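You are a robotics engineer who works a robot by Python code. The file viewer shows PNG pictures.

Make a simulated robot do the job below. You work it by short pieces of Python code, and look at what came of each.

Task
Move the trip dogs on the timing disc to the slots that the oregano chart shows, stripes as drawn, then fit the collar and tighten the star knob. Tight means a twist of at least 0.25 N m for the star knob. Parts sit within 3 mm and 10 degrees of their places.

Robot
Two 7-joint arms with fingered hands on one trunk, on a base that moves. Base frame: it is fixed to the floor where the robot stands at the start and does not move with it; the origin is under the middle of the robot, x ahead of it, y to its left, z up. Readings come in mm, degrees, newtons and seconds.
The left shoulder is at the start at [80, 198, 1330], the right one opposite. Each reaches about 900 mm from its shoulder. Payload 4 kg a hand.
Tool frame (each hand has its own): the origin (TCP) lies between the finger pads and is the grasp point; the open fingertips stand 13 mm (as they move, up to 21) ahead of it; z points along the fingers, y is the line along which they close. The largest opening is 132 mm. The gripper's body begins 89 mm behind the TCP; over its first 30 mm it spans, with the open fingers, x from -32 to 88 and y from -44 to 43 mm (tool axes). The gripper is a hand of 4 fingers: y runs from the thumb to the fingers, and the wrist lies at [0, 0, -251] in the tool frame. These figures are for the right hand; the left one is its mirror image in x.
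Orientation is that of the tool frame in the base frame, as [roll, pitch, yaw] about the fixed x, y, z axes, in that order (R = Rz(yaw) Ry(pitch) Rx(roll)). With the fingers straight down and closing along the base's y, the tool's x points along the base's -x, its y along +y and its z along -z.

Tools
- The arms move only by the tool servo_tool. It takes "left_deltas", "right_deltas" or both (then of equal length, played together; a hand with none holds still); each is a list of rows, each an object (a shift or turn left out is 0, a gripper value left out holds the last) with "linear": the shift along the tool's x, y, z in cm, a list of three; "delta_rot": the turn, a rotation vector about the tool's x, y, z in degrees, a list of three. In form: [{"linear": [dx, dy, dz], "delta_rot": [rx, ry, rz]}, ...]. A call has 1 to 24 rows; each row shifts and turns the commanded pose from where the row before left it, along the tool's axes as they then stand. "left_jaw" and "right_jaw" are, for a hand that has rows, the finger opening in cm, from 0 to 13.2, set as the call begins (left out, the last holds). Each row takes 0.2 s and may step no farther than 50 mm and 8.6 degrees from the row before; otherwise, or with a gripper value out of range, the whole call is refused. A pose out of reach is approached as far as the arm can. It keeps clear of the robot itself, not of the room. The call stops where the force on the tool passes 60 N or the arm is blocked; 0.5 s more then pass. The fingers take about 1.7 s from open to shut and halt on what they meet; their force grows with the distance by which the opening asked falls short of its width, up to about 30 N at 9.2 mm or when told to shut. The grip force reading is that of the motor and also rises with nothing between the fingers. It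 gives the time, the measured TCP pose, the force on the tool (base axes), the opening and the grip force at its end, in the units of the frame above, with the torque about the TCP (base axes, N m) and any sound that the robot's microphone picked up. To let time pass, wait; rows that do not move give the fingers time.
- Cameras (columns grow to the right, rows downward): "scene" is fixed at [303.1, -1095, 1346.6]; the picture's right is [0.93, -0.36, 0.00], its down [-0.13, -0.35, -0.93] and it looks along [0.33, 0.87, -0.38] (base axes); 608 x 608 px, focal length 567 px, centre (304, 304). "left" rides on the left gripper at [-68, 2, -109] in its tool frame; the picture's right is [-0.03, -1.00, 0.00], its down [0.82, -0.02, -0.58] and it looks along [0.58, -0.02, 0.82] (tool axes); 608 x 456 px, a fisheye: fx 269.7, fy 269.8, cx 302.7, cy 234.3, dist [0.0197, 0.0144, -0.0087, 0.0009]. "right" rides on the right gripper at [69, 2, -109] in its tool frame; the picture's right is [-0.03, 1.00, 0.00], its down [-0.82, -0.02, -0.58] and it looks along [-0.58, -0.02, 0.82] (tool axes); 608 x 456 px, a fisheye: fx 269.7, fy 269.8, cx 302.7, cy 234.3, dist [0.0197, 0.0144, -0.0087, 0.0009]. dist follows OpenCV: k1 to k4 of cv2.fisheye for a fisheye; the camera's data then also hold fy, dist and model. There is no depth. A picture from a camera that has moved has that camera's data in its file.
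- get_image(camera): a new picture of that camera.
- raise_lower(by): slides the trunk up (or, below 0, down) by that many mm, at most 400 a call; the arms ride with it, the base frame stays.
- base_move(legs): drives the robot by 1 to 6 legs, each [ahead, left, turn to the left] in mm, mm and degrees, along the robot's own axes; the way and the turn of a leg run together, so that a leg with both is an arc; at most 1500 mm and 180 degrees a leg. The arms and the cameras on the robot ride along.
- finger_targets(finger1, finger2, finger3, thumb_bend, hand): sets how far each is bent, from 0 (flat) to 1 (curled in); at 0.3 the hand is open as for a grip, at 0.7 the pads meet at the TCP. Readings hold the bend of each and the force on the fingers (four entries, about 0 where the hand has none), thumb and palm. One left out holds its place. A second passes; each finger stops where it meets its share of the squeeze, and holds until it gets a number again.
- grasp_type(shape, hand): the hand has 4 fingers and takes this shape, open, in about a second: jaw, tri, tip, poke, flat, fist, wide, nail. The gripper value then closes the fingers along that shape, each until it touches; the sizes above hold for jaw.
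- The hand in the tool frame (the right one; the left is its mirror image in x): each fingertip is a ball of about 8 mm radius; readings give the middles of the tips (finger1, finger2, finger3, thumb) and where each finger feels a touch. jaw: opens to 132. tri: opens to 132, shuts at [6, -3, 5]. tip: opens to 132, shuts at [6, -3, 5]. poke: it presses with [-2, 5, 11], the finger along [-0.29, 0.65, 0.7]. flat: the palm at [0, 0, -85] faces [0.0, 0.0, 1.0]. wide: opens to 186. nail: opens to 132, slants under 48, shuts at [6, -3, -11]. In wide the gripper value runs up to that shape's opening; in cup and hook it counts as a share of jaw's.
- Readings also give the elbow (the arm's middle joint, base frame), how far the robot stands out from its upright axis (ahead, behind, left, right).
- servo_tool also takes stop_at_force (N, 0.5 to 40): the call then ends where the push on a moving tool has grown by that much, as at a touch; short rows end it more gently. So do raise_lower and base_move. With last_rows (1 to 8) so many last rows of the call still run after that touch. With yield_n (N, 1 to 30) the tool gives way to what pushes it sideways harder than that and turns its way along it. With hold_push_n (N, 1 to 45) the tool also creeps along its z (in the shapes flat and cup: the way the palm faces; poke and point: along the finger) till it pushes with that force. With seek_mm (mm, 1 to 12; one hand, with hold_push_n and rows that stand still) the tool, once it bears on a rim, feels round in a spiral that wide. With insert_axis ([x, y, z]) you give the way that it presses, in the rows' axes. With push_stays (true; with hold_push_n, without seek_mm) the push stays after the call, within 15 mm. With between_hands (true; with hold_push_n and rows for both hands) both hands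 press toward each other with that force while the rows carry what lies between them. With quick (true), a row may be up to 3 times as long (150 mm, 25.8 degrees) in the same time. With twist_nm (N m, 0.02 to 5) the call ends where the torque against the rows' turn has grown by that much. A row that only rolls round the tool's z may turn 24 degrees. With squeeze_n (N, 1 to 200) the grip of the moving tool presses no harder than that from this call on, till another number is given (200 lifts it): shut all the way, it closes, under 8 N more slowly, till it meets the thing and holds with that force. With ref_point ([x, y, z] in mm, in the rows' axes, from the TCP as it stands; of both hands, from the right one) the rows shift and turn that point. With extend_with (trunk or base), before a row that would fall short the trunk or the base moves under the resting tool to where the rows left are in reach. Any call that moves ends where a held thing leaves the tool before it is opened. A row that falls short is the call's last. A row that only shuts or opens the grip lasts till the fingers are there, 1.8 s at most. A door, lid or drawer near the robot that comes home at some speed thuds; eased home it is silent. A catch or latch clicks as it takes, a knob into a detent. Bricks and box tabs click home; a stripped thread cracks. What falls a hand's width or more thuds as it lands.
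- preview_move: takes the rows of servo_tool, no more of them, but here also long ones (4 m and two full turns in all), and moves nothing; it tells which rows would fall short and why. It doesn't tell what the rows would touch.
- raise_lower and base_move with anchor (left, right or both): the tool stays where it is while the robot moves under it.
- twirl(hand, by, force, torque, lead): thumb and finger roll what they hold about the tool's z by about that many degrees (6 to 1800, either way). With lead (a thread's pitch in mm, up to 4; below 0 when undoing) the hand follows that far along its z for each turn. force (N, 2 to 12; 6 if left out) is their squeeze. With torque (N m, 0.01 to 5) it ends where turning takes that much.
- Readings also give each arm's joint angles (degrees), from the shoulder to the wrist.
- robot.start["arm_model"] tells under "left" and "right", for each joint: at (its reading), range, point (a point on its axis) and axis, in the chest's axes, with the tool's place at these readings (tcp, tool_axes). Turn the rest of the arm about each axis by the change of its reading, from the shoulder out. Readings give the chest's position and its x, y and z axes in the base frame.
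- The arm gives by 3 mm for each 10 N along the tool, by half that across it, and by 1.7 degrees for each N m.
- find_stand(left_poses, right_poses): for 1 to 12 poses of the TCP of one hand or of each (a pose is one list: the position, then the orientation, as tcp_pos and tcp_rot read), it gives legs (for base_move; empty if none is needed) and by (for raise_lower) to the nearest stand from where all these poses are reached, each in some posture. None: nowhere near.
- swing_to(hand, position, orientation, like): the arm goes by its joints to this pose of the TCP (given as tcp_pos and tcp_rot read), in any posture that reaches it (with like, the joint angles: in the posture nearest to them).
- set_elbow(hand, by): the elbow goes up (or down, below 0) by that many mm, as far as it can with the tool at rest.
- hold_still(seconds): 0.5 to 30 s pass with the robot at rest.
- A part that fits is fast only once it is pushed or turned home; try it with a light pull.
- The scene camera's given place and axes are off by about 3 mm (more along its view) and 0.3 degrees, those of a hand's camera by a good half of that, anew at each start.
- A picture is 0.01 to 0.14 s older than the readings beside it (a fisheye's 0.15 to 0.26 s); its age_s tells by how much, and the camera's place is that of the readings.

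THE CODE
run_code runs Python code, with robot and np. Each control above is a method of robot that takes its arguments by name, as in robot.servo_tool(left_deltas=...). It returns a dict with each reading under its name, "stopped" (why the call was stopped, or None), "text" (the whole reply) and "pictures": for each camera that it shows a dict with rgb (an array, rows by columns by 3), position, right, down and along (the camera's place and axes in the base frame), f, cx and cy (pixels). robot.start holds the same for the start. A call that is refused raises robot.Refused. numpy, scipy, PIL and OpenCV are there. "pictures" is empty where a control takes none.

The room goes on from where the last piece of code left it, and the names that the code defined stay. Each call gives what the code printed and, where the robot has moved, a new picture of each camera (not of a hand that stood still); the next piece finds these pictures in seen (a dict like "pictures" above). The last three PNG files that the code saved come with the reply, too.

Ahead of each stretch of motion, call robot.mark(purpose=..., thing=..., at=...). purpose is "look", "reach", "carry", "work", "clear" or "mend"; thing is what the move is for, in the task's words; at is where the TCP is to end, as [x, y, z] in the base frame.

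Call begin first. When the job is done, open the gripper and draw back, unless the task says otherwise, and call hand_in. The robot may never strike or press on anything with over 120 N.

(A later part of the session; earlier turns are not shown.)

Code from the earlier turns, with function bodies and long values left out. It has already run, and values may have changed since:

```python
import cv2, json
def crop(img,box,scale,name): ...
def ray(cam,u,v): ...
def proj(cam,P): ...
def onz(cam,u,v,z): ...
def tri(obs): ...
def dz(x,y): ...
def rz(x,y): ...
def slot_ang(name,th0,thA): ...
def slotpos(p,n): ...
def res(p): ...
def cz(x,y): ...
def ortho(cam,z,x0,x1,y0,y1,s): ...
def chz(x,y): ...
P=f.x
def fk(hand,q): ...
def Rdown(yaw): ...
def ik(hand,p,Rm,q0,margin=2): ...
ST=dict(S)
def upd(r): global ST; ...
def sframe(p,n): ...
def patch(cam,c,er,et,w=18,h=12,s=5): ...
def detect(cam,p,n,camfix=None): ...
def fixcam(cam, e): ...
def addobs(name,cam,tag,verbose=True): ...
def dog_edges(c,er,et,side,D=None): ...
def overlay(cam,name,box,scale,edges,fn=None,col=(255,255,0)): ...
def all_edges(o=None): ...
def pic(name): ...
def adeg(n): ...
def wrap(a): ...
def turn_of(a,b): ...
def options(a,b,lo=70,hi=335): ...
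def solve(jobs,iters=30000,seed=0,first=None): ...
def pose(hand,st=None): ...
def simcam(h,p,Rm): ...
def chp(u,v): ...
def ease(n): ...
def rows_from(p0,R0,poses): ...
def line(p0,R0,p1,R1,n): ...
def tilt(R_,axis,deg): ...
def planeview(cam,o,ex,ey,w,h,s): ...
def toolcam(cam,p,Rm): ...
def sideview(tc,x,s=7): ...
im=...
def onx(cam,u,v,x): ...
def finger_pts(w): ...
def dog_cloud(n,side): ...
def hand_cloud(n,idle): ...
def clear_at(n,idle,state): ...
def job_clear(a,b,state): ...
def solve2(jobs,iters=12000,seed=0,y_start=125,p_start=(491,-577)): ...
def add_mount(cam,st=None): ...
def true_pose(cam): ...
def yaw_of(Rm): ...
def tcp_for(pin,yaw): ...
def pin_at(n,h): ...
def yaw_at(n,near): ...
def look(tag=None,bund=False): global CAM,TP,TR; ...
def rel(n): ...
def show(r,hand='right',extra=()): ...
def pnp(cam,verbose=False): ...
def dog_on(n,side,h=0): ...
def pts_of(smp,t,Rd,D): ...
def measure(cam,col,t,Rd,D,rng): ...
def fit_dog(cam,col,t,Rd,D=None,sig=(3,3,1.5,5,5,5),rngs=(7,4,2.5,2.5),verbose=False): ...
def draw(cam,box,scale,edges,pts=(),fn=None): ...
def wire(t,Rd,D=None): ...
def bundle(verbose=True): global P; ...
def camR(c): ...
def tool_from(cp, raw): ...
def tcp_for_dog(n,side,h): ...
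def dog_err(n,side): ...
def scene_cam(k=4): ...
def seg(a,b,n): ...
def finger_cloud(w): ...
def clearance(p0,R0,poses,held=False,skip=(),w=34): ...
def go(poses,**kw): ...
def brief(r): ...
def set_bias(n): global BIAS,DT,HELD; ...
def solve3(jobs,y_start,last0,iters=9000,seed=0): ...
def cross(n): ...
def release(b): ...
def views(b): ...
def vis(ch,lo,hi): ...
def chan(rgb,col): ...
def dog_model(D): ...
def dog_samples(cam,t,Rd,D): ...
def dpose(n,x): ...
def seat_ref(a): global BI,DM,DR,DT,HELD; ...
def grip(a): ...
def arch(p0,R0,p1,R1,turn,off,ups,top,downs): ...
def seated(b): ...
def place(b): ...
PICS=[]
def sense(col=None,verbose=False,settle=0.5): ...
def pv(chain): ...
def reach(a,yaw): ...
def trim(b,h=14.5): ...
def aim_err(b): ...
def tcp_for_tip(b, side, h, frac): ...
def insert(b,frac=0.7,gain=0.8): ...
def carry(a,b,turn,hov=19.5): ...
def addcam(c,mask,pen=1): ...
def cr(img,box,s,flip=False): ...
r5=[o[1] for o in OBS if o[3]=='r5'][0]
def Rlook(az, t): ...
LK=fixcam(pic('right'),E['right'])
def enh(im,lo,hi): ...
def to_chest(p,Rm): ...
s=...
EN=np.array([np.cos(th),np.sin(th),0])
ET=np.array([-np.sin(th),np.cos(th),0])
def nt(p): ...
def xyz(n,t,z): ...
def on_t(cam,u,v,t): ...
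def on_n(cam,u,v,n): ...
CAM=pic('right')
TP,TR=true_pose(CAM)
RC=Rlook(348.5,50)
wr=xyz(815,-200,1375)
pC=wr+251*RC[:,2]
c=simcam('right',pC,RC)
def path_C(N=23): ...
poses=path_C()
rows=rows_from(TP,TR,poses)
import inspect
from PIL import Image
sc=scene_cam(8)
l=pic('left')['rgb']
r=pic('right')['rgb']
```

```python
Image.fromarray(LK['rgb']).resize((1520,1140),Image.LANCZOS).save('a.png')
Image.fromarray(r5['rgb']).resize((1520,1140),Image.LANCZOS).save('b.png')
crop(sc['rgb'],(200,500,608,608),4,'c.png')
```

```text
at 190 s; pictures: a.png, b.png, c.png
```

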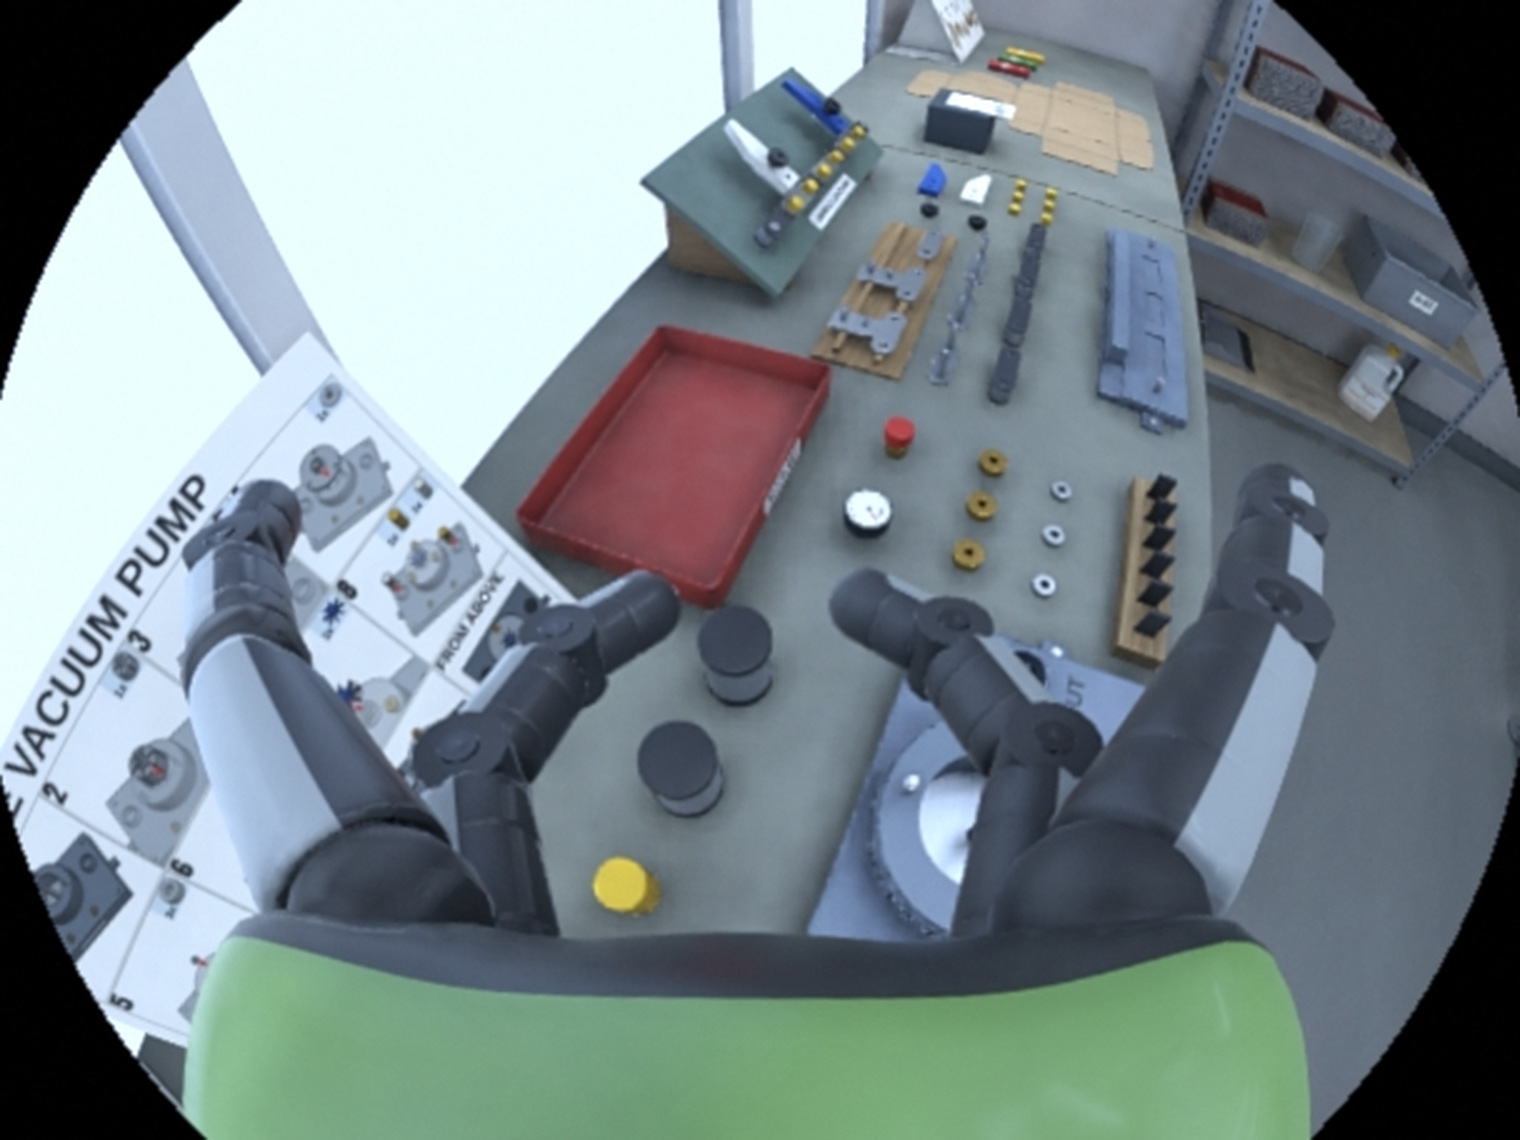

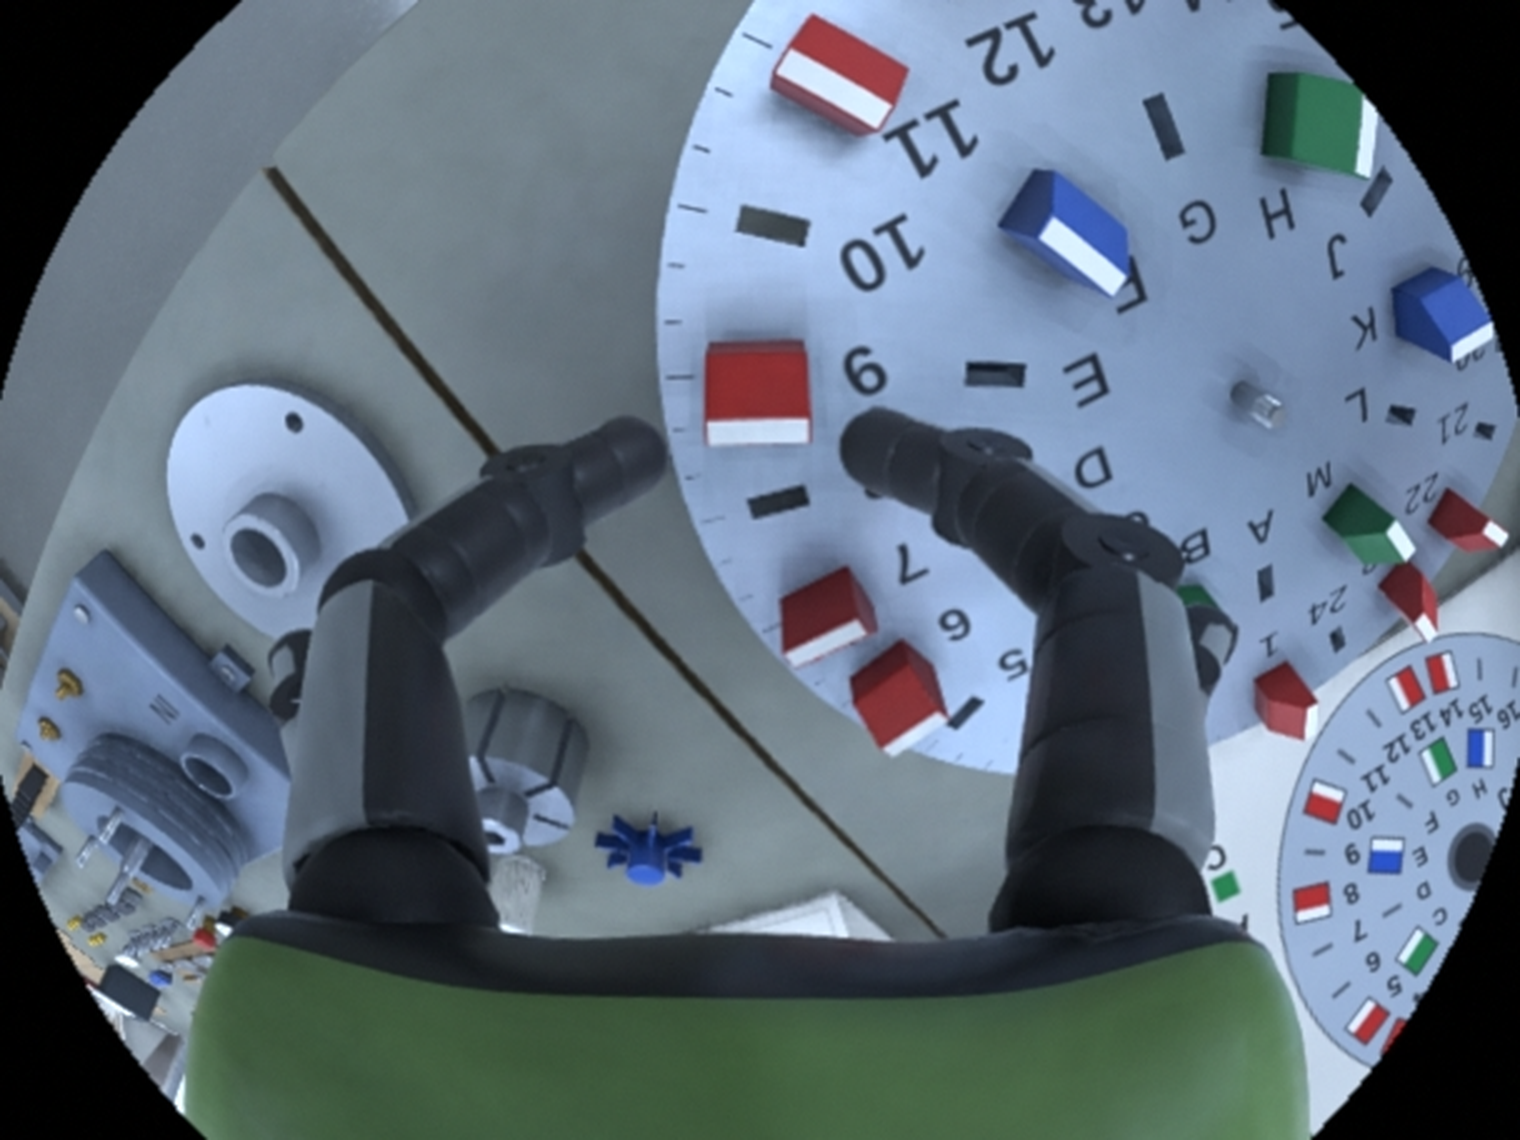

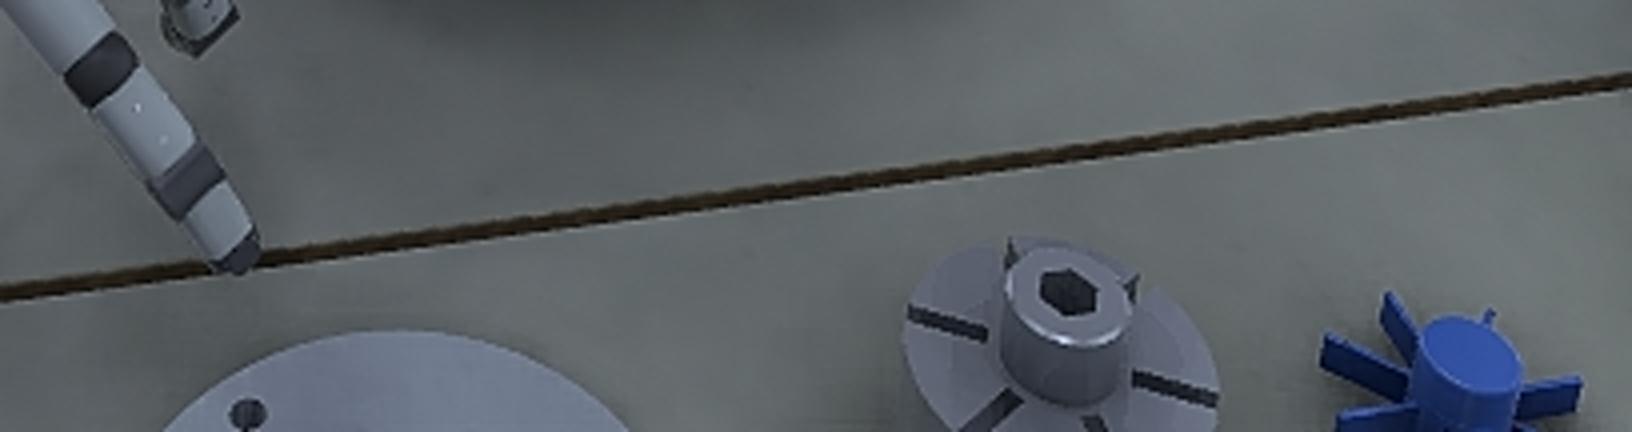

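```python
np.set_printoptions(suppress=True,precision=1,linewidth=160)
print(ST.keys() if isinstance(ST,dict) else ST)
print(TP,pose('right')[0])
poses=path_C(24)
rows=rows_from(TP,TR,poses)
print(max(np.linalg.norm(r['linear']) for r in rows),max(np.linalg.norm(r['delta_rot']) for r in rows))
pts=np.array([[sx*35,sy*y,z] for sx in(-1,1) for sy in (-1,1) for y,z in((108,-5),(82,13),(50,21),(60,-80),(44,-138))]+[[100,0,-125],[100,25,-100],[100,-25,-100]],float)
for i,(p,Rm) in enumerate(poses):
    W=p+pts@Rm.T
    rr=np.hypot(W[:,0]-P[0],W[:,1]-P[1])
    d=np.hypot(np.maximum(rr-172,0),np.maximum(W[:,2]-942,0))
    N=np.array([nt(w) for w in W])
    # chart plane clearance
    a=np.array([953,850.]);b=np.array([1105,1111.])
    u=np.clip(((N[:,[0,2]]-a)@(b-a))/((b-a)@(b-a)),0,1); dc=np.linalg.norm(N[:,[0,2]]-(a+u[:,None]*(b-a)),axis=1)
    print(i,nt(p),'disc',round(d.min()),'table',round(W[:,2].min()-850),'chart',round(dc.min()),'tmax',round(N[:,1].max()))
print(robot.preview_move(right_deltas=rows)['text'])
```

```text
dict_keys(['stopped', 'text', 't', 'left_tcp_pos', 'left_tcp_rot', 'left_force', 'left_ft_torque', 'left_width', 'left_grasp_force', 'left_shape', 'left_bend', 'left_finger forces', 'left_fingertips', 'left_joint angles', 'left_elbow', 'right_tcp_pos', 'right_tcp_rot', 'right_force', 'right_ft_torque', 'right_width', 'right_grasp_force', 'right_shape', 'right_bend', 'right_finger forces', 'right_fingertips', 'right_joint angles', 'right_elbow', 'trunk travel left (down, up)', 'robot x, y, heading', 'stands out', 'chest position', 'chest axes', 'pictures', 'arm_model', "left joints allow a turn about the tool's z of", "right joints allow a turn about the tool's z of", 'left_mean force', 'right_mean force', 'taken', 'right_touch', 'stopped in row 5 (right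 hand)', 'stops so far', 'stopped in row 9 (right hand)', 'stopped in row 4 (right hand)'])
[ 398.7 -561.9  880.1] [ 399.9 -562.8  879.1]
4.81705931815012 7.106309260703944
0 [ 497.1 -464.1  889.3] disc 37 table 8 chart 372 tmax -357
1 [ 491.7 -454.6  905.9] disc 37 table 26 chart 372 tmax -352
2 [ 489.2 -447.1  922.3] disc 28 table 44 chart 371 tmax -350
3 [ 489.5 -441.7  938.6] disc 18 table 62 chart 370 tmax -351
4 [ 492.8 -438.2  954.7] disc 6 table 80 chart 367 tmax -356
5 [ 499.2 -436.2  970.7] disc 10 table 98 chart 364 tmax -362
6 [ 508.9 -435.3  986.5] disc 24 table 115 chart 360 tmax -371
7 [ 522.1 -435.  1002.2] disc 37 table 129 chart 354 tmax -382
8 [ 538.7 -434.9 1017.7] disc 51 table 143 chart 348 tmax -383
9 [ 558.8 -434.5 1033. ] disc 65 table 157 chart 341 tmax -376
10 [ 582.2 -433.1 1048.2] disc 78 table 170 chart 329 tmax -364
11 [ 608.8 -430.3 1063.1] disc 92 table 184 chart 314 tmax -351
12 [ 638.3 -425.7 1077.9] disc 105 table 197 chart 298 tmax -339
13 [ 670.3 -418.8 1092.4] disc 118 table 210 chart 280 tmax -326
14 [ 704.3 -409.3 1106.7] disc 131 table 223 chart 262 tmax -312
15 [ 740.1 -396.8 1120.7] disc 144 table 236 chart 244 tmax -297
16 [ 776.9 -381.1 1134.3] disc 157 table 249 chart 226 tmax -279
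17 [ 814.3 -362.2 1147.7] disc 169 table 261 chart 207 tmax -256
18 [ 851.8 -339.9 1160.7] disc 181 table 273 chart 187 tmax -230
19 [ 888.7 -314.3 1173.2] disc 193 table 285 chart 169 tmax -203
20 [ 924.4 -285.6 1185.3] disc 209 table 296 chart 152 tmax -174
21 [ 958.6 -254.  1196.9] disc 230 table 307 chart 138 tmax -143
22 [ 990.7 -219.8 1207.9] disc 257 table 318 chart 131 tmax -110
23 [1007.3 -200.  1213.7] disc 273 table 323 chart 121 tmax -92
every row is in reach
right fingertips at the last pose, as now bent (base frame): [[929.0, -500.0, 1235.0], [936.0, -420.0, 1196.0], [946.0, -373.0, 1195.0], [970.0, -302.0, 1234.0]]
at 190 s; pictures: scene
```

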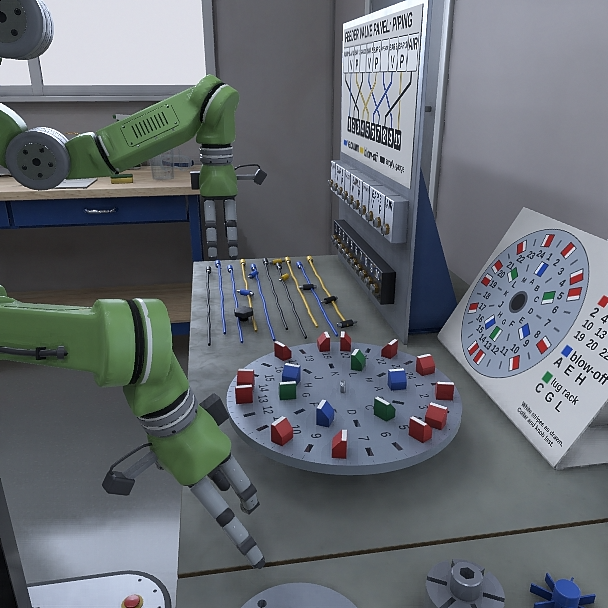

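```python
print(ST['right_shape'],ST['left_shape'])
poses=path_C(24)
bump=lambda i: 30*np.sin(np.pi*min(1,(i+1)/14))**1.0
poses=[(p+np.array([0,0,bump(i)]),Rm) for i,(p,Rm) in enumerate(poses)]
rows=rows_from(TP,TR,poses)
print(max(np.linalg.norm(r['linear']) for r in rows))
robot.mark(purpose='look',thing='collar',at=[float(v) for v in poses[-1][0]])
r=go(poses,right_jaw=4.0)
print(r['text'] if isinstance(r,dict) else ST['text'])
CAM=pic('right'); TP,TR=true_pose(CAM); LC=CAM
Image.fromarray(CAM['rgb']).resize((1520,1140),Image.LANCZOS).save('a.png')
```

```text
fingers jaw
4.81705931815012
t: 195.9
left_tcp_pos: [526.4, -50.5, 1048.7]
left_tcp_rot: [179.9, -0.1, 169.0]
left_force: [0.0, 0.1, -1.0]
left_ft_torque: [-0.01, 0.01, 0.02]
left_width: 131.9
left_grasp_force: 0.0
left_shape: jaw
left_bend: [0.3, 0.3, 0.3, 0.3]
left_finger forces: [0.0, 0.0, 0.0, 0.0, 0.0, 0.1]
left_fingertips: [[-17.6, 74.5, 5.6], [17.7, 74.5, 4.5], [17.6, -74.5, 4.8], [-18.2, -74.5, 5.2]]
left_joint angles: [3.1, -49.6, 91.3, 71.2, 119.5, 148.4, -153.6]
left_elbow: [232.6, -9.4, 1218.6]
right_tcp_pos: [948.9, -396.8, 1214.3]
right_tcp_rot: [180.0, -50.0, -11.7]
right_force: [-0.6, -0.2, 0.8]
right_ft_torque: [0.0, -0.01, -0.02]
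right_width: 39.9
right_grasp_force: 0.0
right_shape: tip
right_bend: [0.58, 0.58, 0.58, 0.58]
right_finger forces: [0.1, 0.1, 0.0, 0.0, 0.0, 0.0]
right_fingertips: [[18.4, 27.7, 4.8], [-17.7, 27.8, 4.7], [-17.8, -28.2, 5.7], [18.6, -27.8, 4.6]]
right_joint angles: [-14.6, 53.5, 24.1, 28.8, 147.5, 68.1, -91.2]
right_elbow: [454.2, -376.4, 1323.3]
right joints allow a turn about the tool's z of: [260.0, -80.0]
trunk travel left (down, up): [-834.0, 6.0]
robot x, y, heading: [104.9, -189.1, -10.8]
stands out: [896.0, 275.0, 298.0, 280.0]
chest position: [110.7, -187.3, 1427.1]
chest axes: [[0.9818, -0.1899, -0.0027], [0.1899, 0.9818, -0.0006], [0.0027, 0.0001, 1.0]]
stops so far: 1
at 196 s; pictures: scene, right, a.png
```

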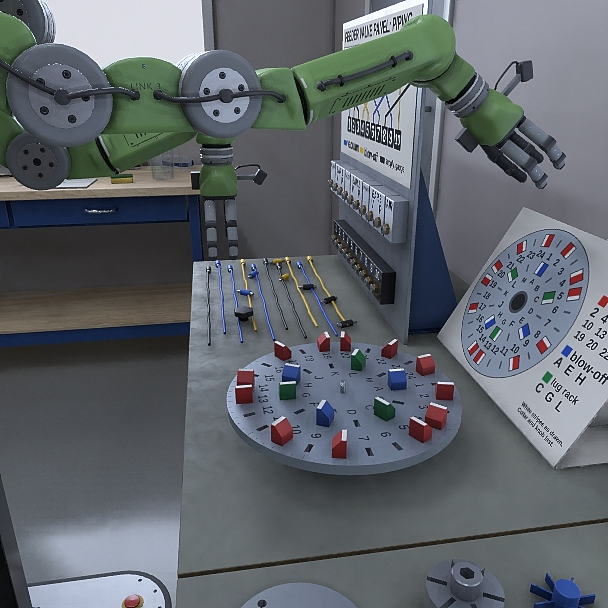

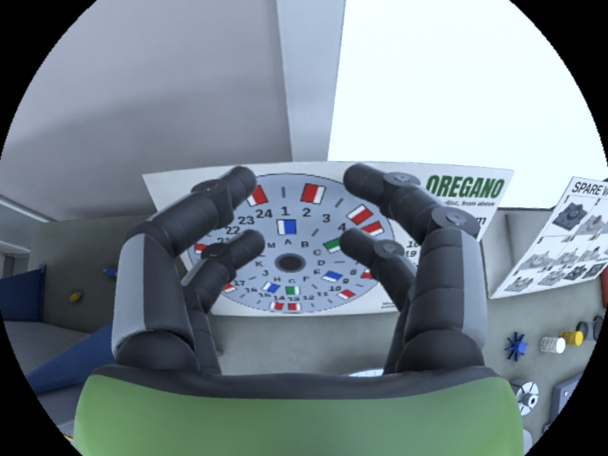

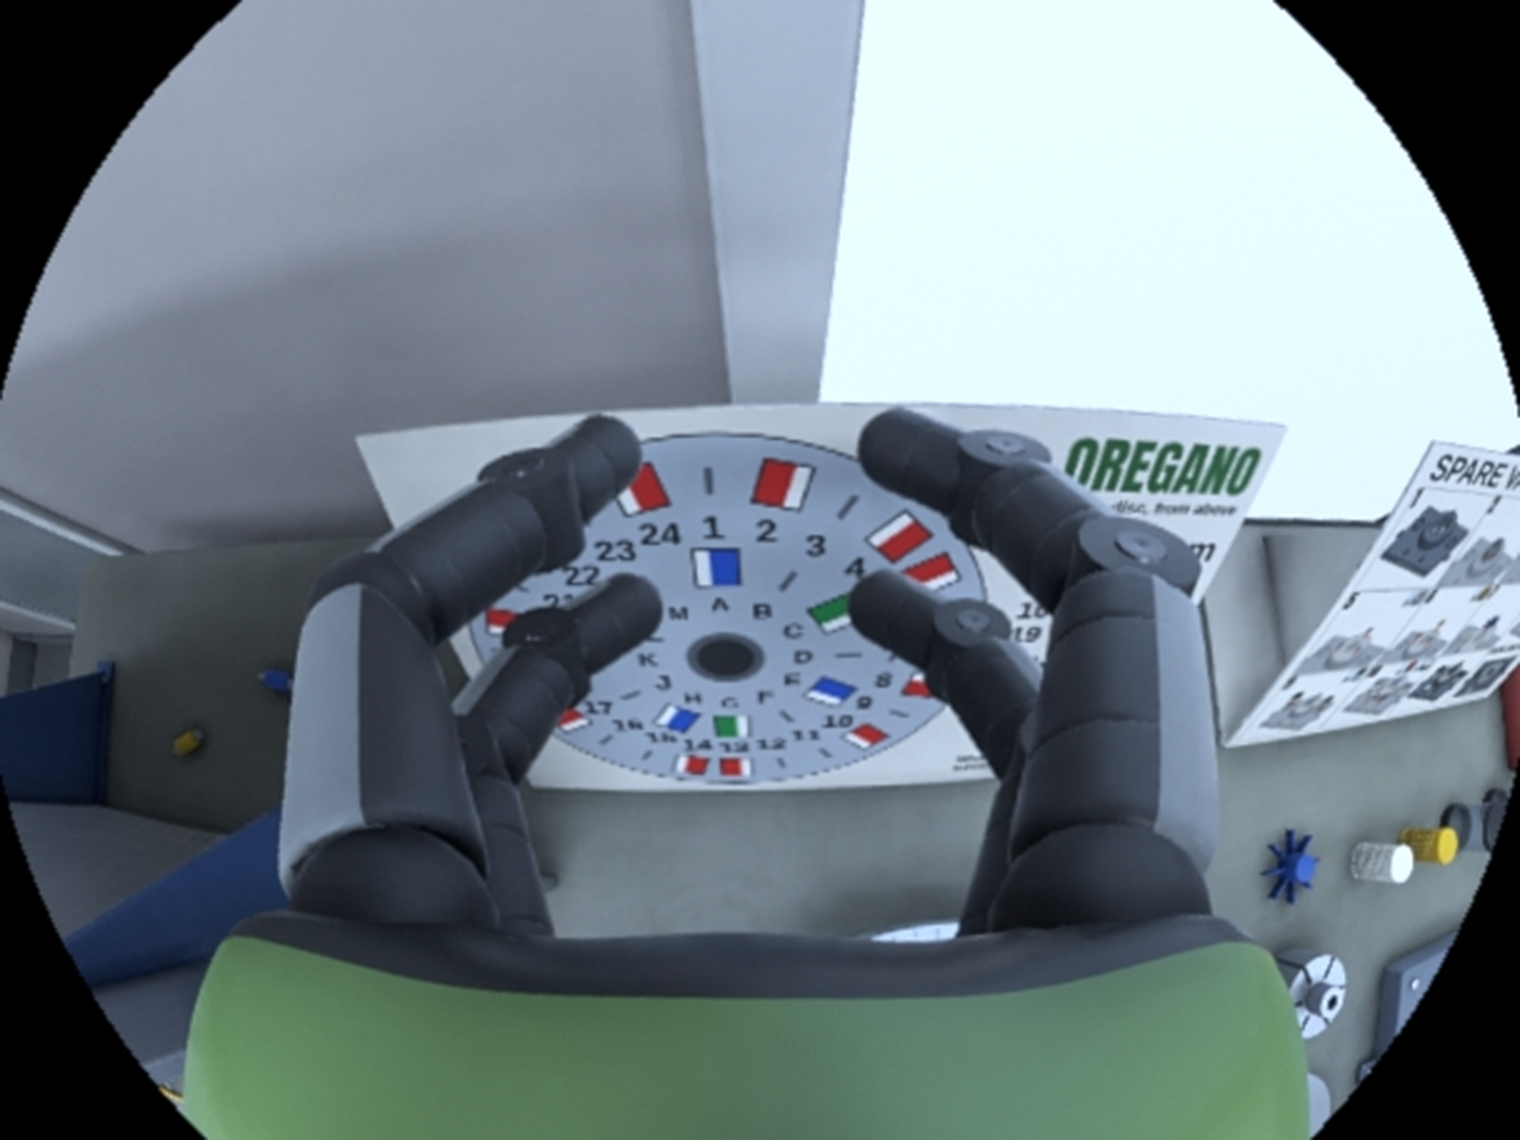

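```python
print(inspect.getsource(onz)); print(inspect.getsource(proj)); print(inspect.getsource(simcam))
cs=[pic('right') for _ in range(6)]
LC=dict(cs[0]); LC['rgb']=np.mean([c['rgb'] for c in cs],0).round().astype(np.uint8)
for name,px in [('yellow',(75,297)),('blue',(111,272)),('thing',(220,353)),('corner',(35,224))]:
    print(name,nt(onz(LC,px,855)))
def ortho(cam,n0,n1,t0,t1,z=850,s=1.5):
    ns=np.arange(n1,n0,-1/s); ts=np.arange(t1,t0,-1/s)
    Ng,Tg=np.meshgrid(ns,ts,indexing='ij')
    W=Ng[...,None]*EN[:3]+Tg[...,None]*ET[:3] if len(EN)==3 else np.dstack([Ng*EN[0]+Tg*ET[0],Ng*EN[1]+Tg*ET[1],0*Ng])
    W[...,2]=z
    d=W-cam['position']; x=d@cam['right']; y=d@cam['down']; zz=d@cam['along']
    if cam.get('model')=='fisheye':
        r=np.hypot(x,y); th=np.arctan2(r,zz); k=cam['dist']; td=th*(1+k[0]*th**2+k[1]*th**4+k[2]*th**6+k[3]*th**8)
        u=cam['cx']+cam['f']*td*x/r; v=cam['cy']+cam['fy']*td*y/r
    else:
        u=cam['cx']+cam['f']*x/zz; v=cam['cy']+cam['f']*y/zz
    im=cv2.remap(cam['rgb'],u.astype(np.float32),v.astype(np.float32),cv2.INTER_CUBIC)
    for n in range(int(np.ceil(n0/100))*100,int(n1),100):
        cv2.putText(im,str(n),(2,int((n1-n)*s)),0,0.5,(255,255,0),1); cv2.line(im,(0,int((n1-n)*s)),(10,int((n1-n)*s)),(255,255,0))
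    for t in range(int(np.ceil(t0/100))*100,int(t1),100):
        cv2.putText(im,str(t),(int((t1-t)*s),14),0,0.5,(255,255,0),1); cv2.line(im,(int((t1-t)*s),0),(int((t1-t)*s),10),(255,255,0))
    return im
Image.fromarray(enh(ortho(LC,700,1200,-500,620,s=1.3),0,180)).save('a.png')
Image.fromarray(enh(cr(LC['rgb'],(0,200,240,400),6),0,170)).save('b.png')
```

```text
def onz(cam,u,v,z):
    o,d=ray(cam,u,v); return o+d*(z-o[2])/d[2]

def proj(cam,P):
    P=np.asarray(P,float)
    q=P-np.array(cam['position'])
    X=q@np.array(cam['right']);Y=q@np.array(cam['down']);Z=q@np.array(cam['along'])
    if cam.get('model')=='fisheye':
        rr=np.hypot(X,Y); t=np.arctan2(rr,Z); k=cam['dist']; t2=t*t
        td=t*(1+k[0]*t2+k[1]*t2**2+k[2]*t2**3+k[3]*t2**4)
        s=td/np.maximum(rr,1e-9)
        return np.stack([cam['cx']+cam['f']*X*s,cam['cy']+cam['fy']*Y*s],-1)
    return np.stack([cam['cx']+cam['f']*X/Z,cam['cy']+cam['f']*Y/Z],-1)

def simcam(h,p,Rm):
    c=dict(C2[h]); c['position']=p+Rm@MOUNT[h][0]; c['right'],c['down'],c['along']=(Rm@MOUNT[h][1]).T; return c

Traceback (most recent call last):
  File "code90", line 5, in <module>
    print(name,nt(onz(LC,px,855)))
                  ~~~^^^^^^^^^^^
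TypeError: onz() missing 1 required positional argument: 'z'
at 196 s; pictures: none, as the robot has not moved
```

```python
for name,px in [('yellow',(75,297)),('blue',(111,272)),('thing',(220,353)),('corner',(35,224))]:
    print(name,nt(onz(LC,*px,855)))
def ortho(cam,n0,n1,t0,t1,z=850,s=1.5,lo=0,hi=255):
    ns=np.arange(n1,n0,-1/s); ts=np.arange(t1,t0,-1/s)
    Ng,Tg=np.meshgrid(ns,ts,indexing='ij')
    W=np.dstack([Ng*EN[0]+Tg*ET[0],Ng*EN[1]+Tg*ET[1],0*Ng+z])
    uv=proj(cam,W).astype(np.float32)
    im=enh(cv2.remap(cam['rgb'],uv[...,0],uv[...,1],cv2.INTER_CUBIC),lo,hi)
    for n in range(int(np.ceil(n0/100))*100,int(n1),100):
        cv2.putText(im,str(n),(12,int((n1-n)*s)),0,0.5,(255,255,0),1); cv2.line(im,(0,int((n1-n)*s)),(10,int((n1-n)*s)),(255,255,0))
    for t in range(int(np.ceil(t0/100))*100,int(t1),100):
        cv2.putText(im,str(t),(int((t1-t)*s),24),0,0.5,(255,255,0),1); cv2.line(im,(int((t1-t)*s),0),(int((t1-t)*s),10),(255,255,0))
    return im
Image.fromarray(ortho(LC,700,1200,-500,620,s=1.3,hi=180)).save('a.png')
Image.fromarray(enh(cr(LC['rgb'],(0,200,240,400),6),0,170)).save('b.png')
sc=scene_cam(8)
Image.fromarray(ortho(sc,420,1200,-560,620,s=1.2,hi=200)).save('c.png')
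```

```text
yellow [958.2 334.9 855. ]
blue [1021.1  221.   855. ]
thing [876.2 -39.9 855. ]
corner [1143.8  563.7  855. ]
at 196 s; pictures: a.png, b.png, c.png
```

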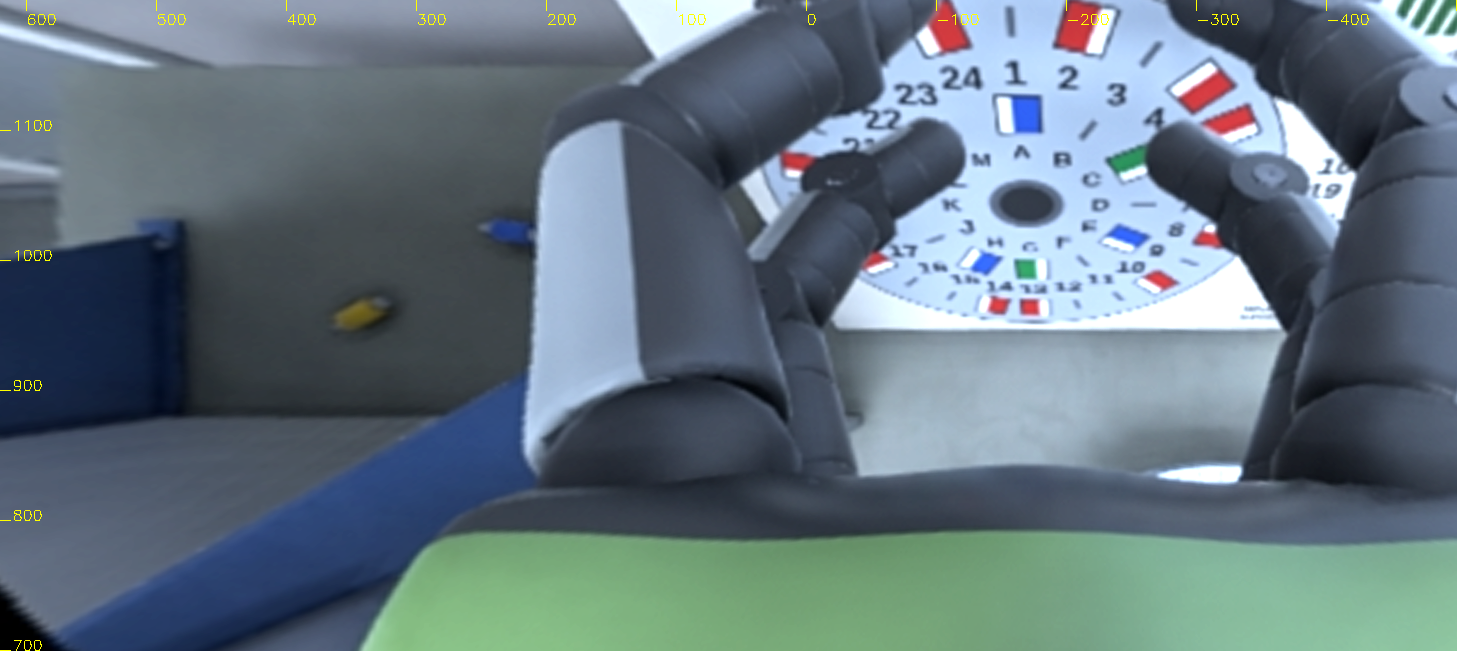

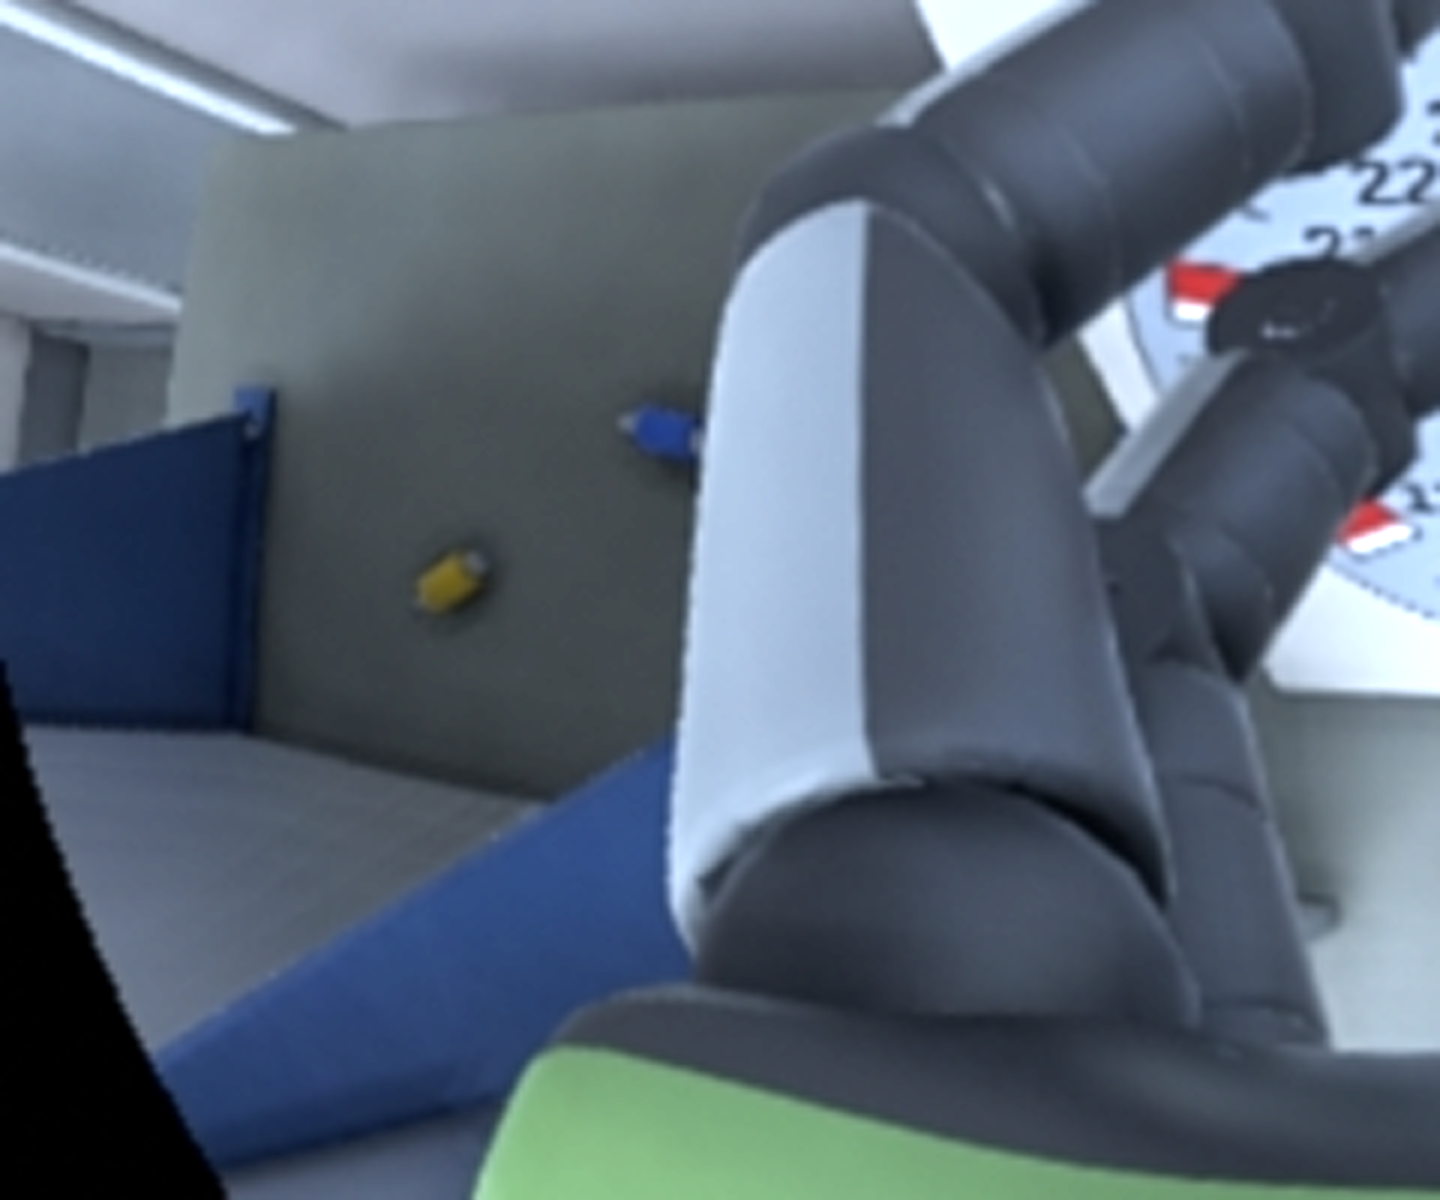

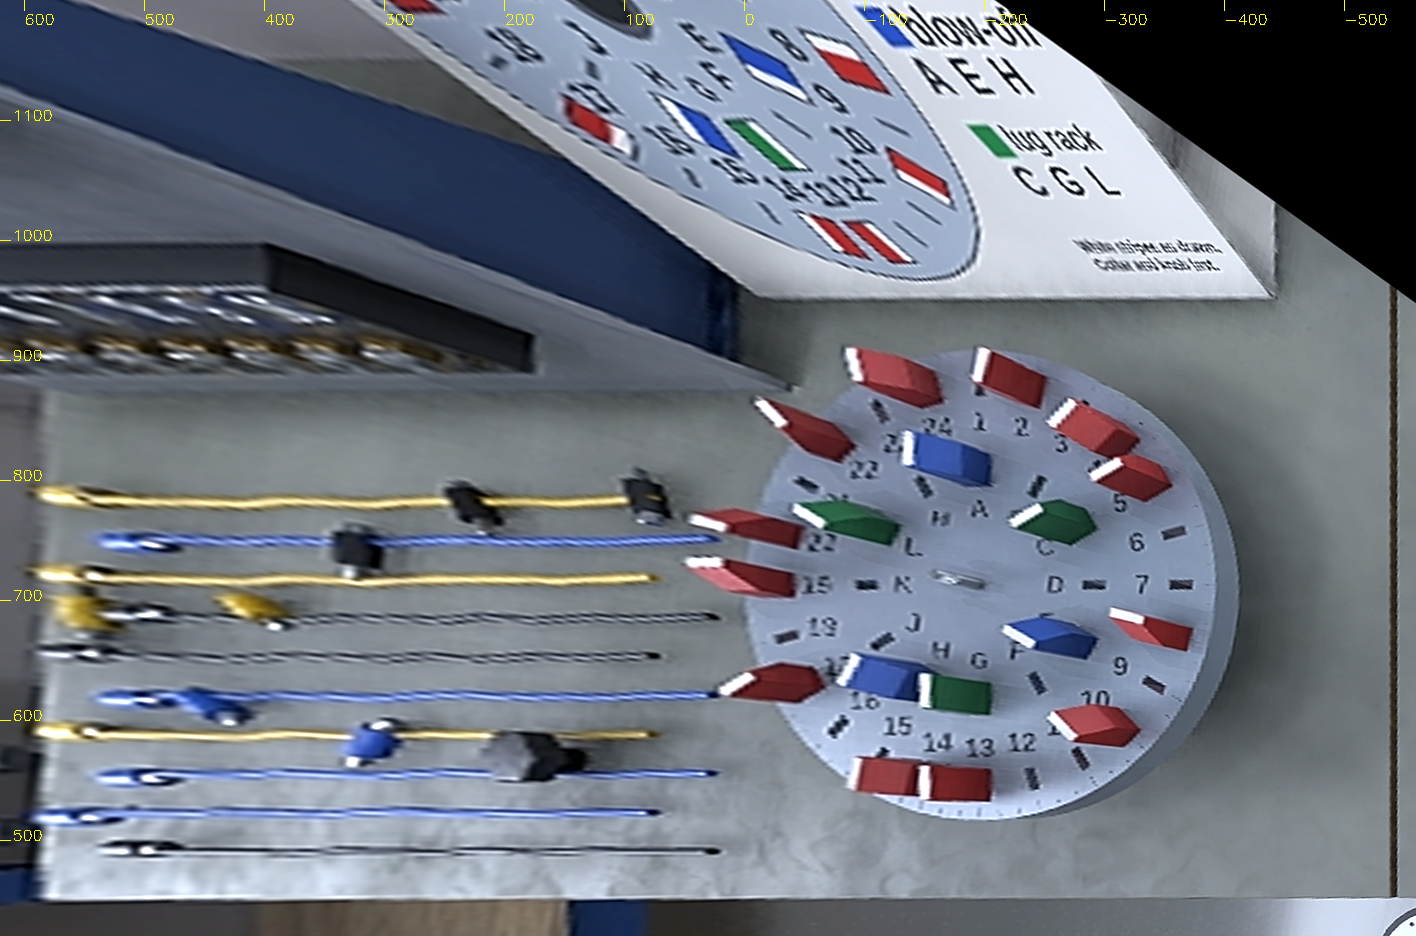

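```python
w0=TP-251*TR[:,2]; print(nt(w0))
RD=Rlook(348.5+28,52); wD=xyz(*(nt(w0)+np.array([8,30,0]))); pD=wD+251*RD[:,2]
print(nt(pD))
# hand outline against the panel edge (n 877..890, t>=-38)
hp=np.array([[x,y,z] for x in(-35,35) for y in(-1,1) for z in (13,-20,-60)]).astype(float); hp[:,1]*=84
hp=np.vstack([hp,[[x,y,z] for x in(-35,88) for y in(-46,46) for z in (-89,-110,-138,-170)],[[x,y,z] for x in(-45,45) for y in(-45,45) for z in (-200,-251)]])
N=np.array([nt(w) for w in pD+hp@RD.T])
d=np.hypot(np.maximum(np.maximum(877-N[:,0],N[:,0]-890),0),np.maximum(-38-N[:,1],0)); print('panel',d.min(),N[d.argmin()])
cS=simcam('right',pD,RD); print(nt(cS['position']))
for q in [(900,20),(1140,20),(900,220),(1140,220),(1020,120)]: print(q,proj(cS,xyz(*q,850)))
poses=[]
for s in ease(6):
    Rm=Rlook(348.5+28*s,50+2*s); poses.append((w0+(wD-w0)*s+251*Rm[:,2],Rm))
poses+= [poses[-1]]*2
rows=rows_from(TP,TR,poses); print([round(np.linalg.norm(r['linear']),1) for r in rows],[round(np.linalg.norm(r['delta_rot']),1) for r in rows])
print(robot.preview_move(right_deltas=rows)['text'])
```

```text
[ 816.6 -199.5 1375.2]
[ 999.2  -76.6 1220.7]
panel 8.982181707054679 [ 899.   -34.8 1230. ]
[ 958.8  -98.5 1341.7]
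(900, 20) [236.  311.4]
(1140, 20) [296.1 202.4]
(900, 220) [156.9 261.1]
(1140, 220) [216.  166.3]
(1020, 120) [223.3 232.2]
[np.float64(1.4), np.float64(2.4), np.float64(2.4), np.float64(2.4), np.float64(2.4), np.float64(1.3), np.float64(0.0), np.float64(0.0)] [np.float64(3.3), np.float64(5.5), np.float64(5.5), np.float64(5.5), np.float64(5.5), np.float64(3.0), np.float64(0.0), np.float64(0.0)]
right hand would fall short: row 4, 5, 6 (row 4: joint 5 at its end (1 is at the shoulder); short by 6.0 mm and 1.0 degrees; another posture of the arm reaches the last pose; with extend_with the robot looks for a place from which the rows are in reach)
right fingertips at the last pose, as now bent (base frame): [[985.0, -297.0, 1231.0], [964.0, -303.0, 1202.0], [948.0, -250.0, 1202.0], [969.0, -243.0, 1231.0]]
at 196 s; pictures: scene
```

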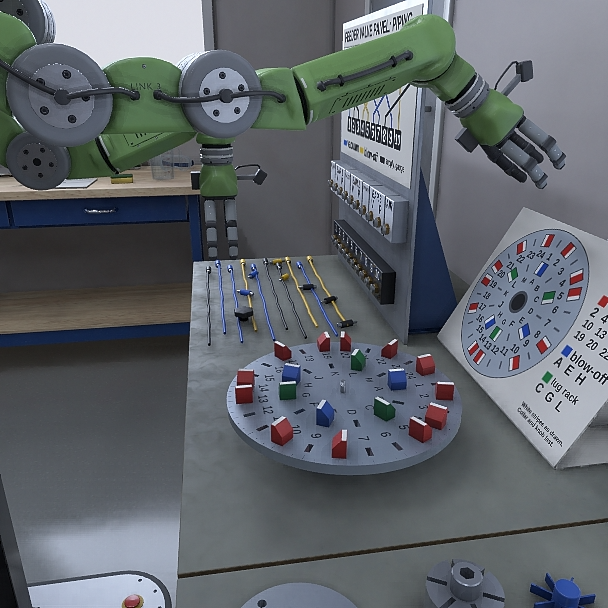

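```python
robot.mark(purpose='look',thing='collar',at=[float(v) for v in TP])
r=upd(robot.finger_targets(hand='right',finger3=0.05,thumb_bend=0.05))
print(ST['right_fingertips'],ST['right_bend'])
cs=[pic('right') for _ in range(6)]
LD=dict(cs[-1]); LD['rgb']=np.mean([c['rgb'] for c in cs[2:]],0).round().astype(np.uint8)
Image.fromarray(ortho(LD,700,1200,-500,620,s=1.3,hi=180)).save('a.png')
Image.fromarray(enh(cr(LD['rgb'],(0,200,240,400),6),0,170)).save('b.png')
```

```text
[[18.4, 27.7, 4.8], [-17.7, 27.8, 4.7], [-18.7, -78.9, -0.7], [18.2, -81.7, 0.0]] [0.58, 0.58, 0.26, 0.35]
at 197 s; pictures: scene, right, a.png, b.png
```

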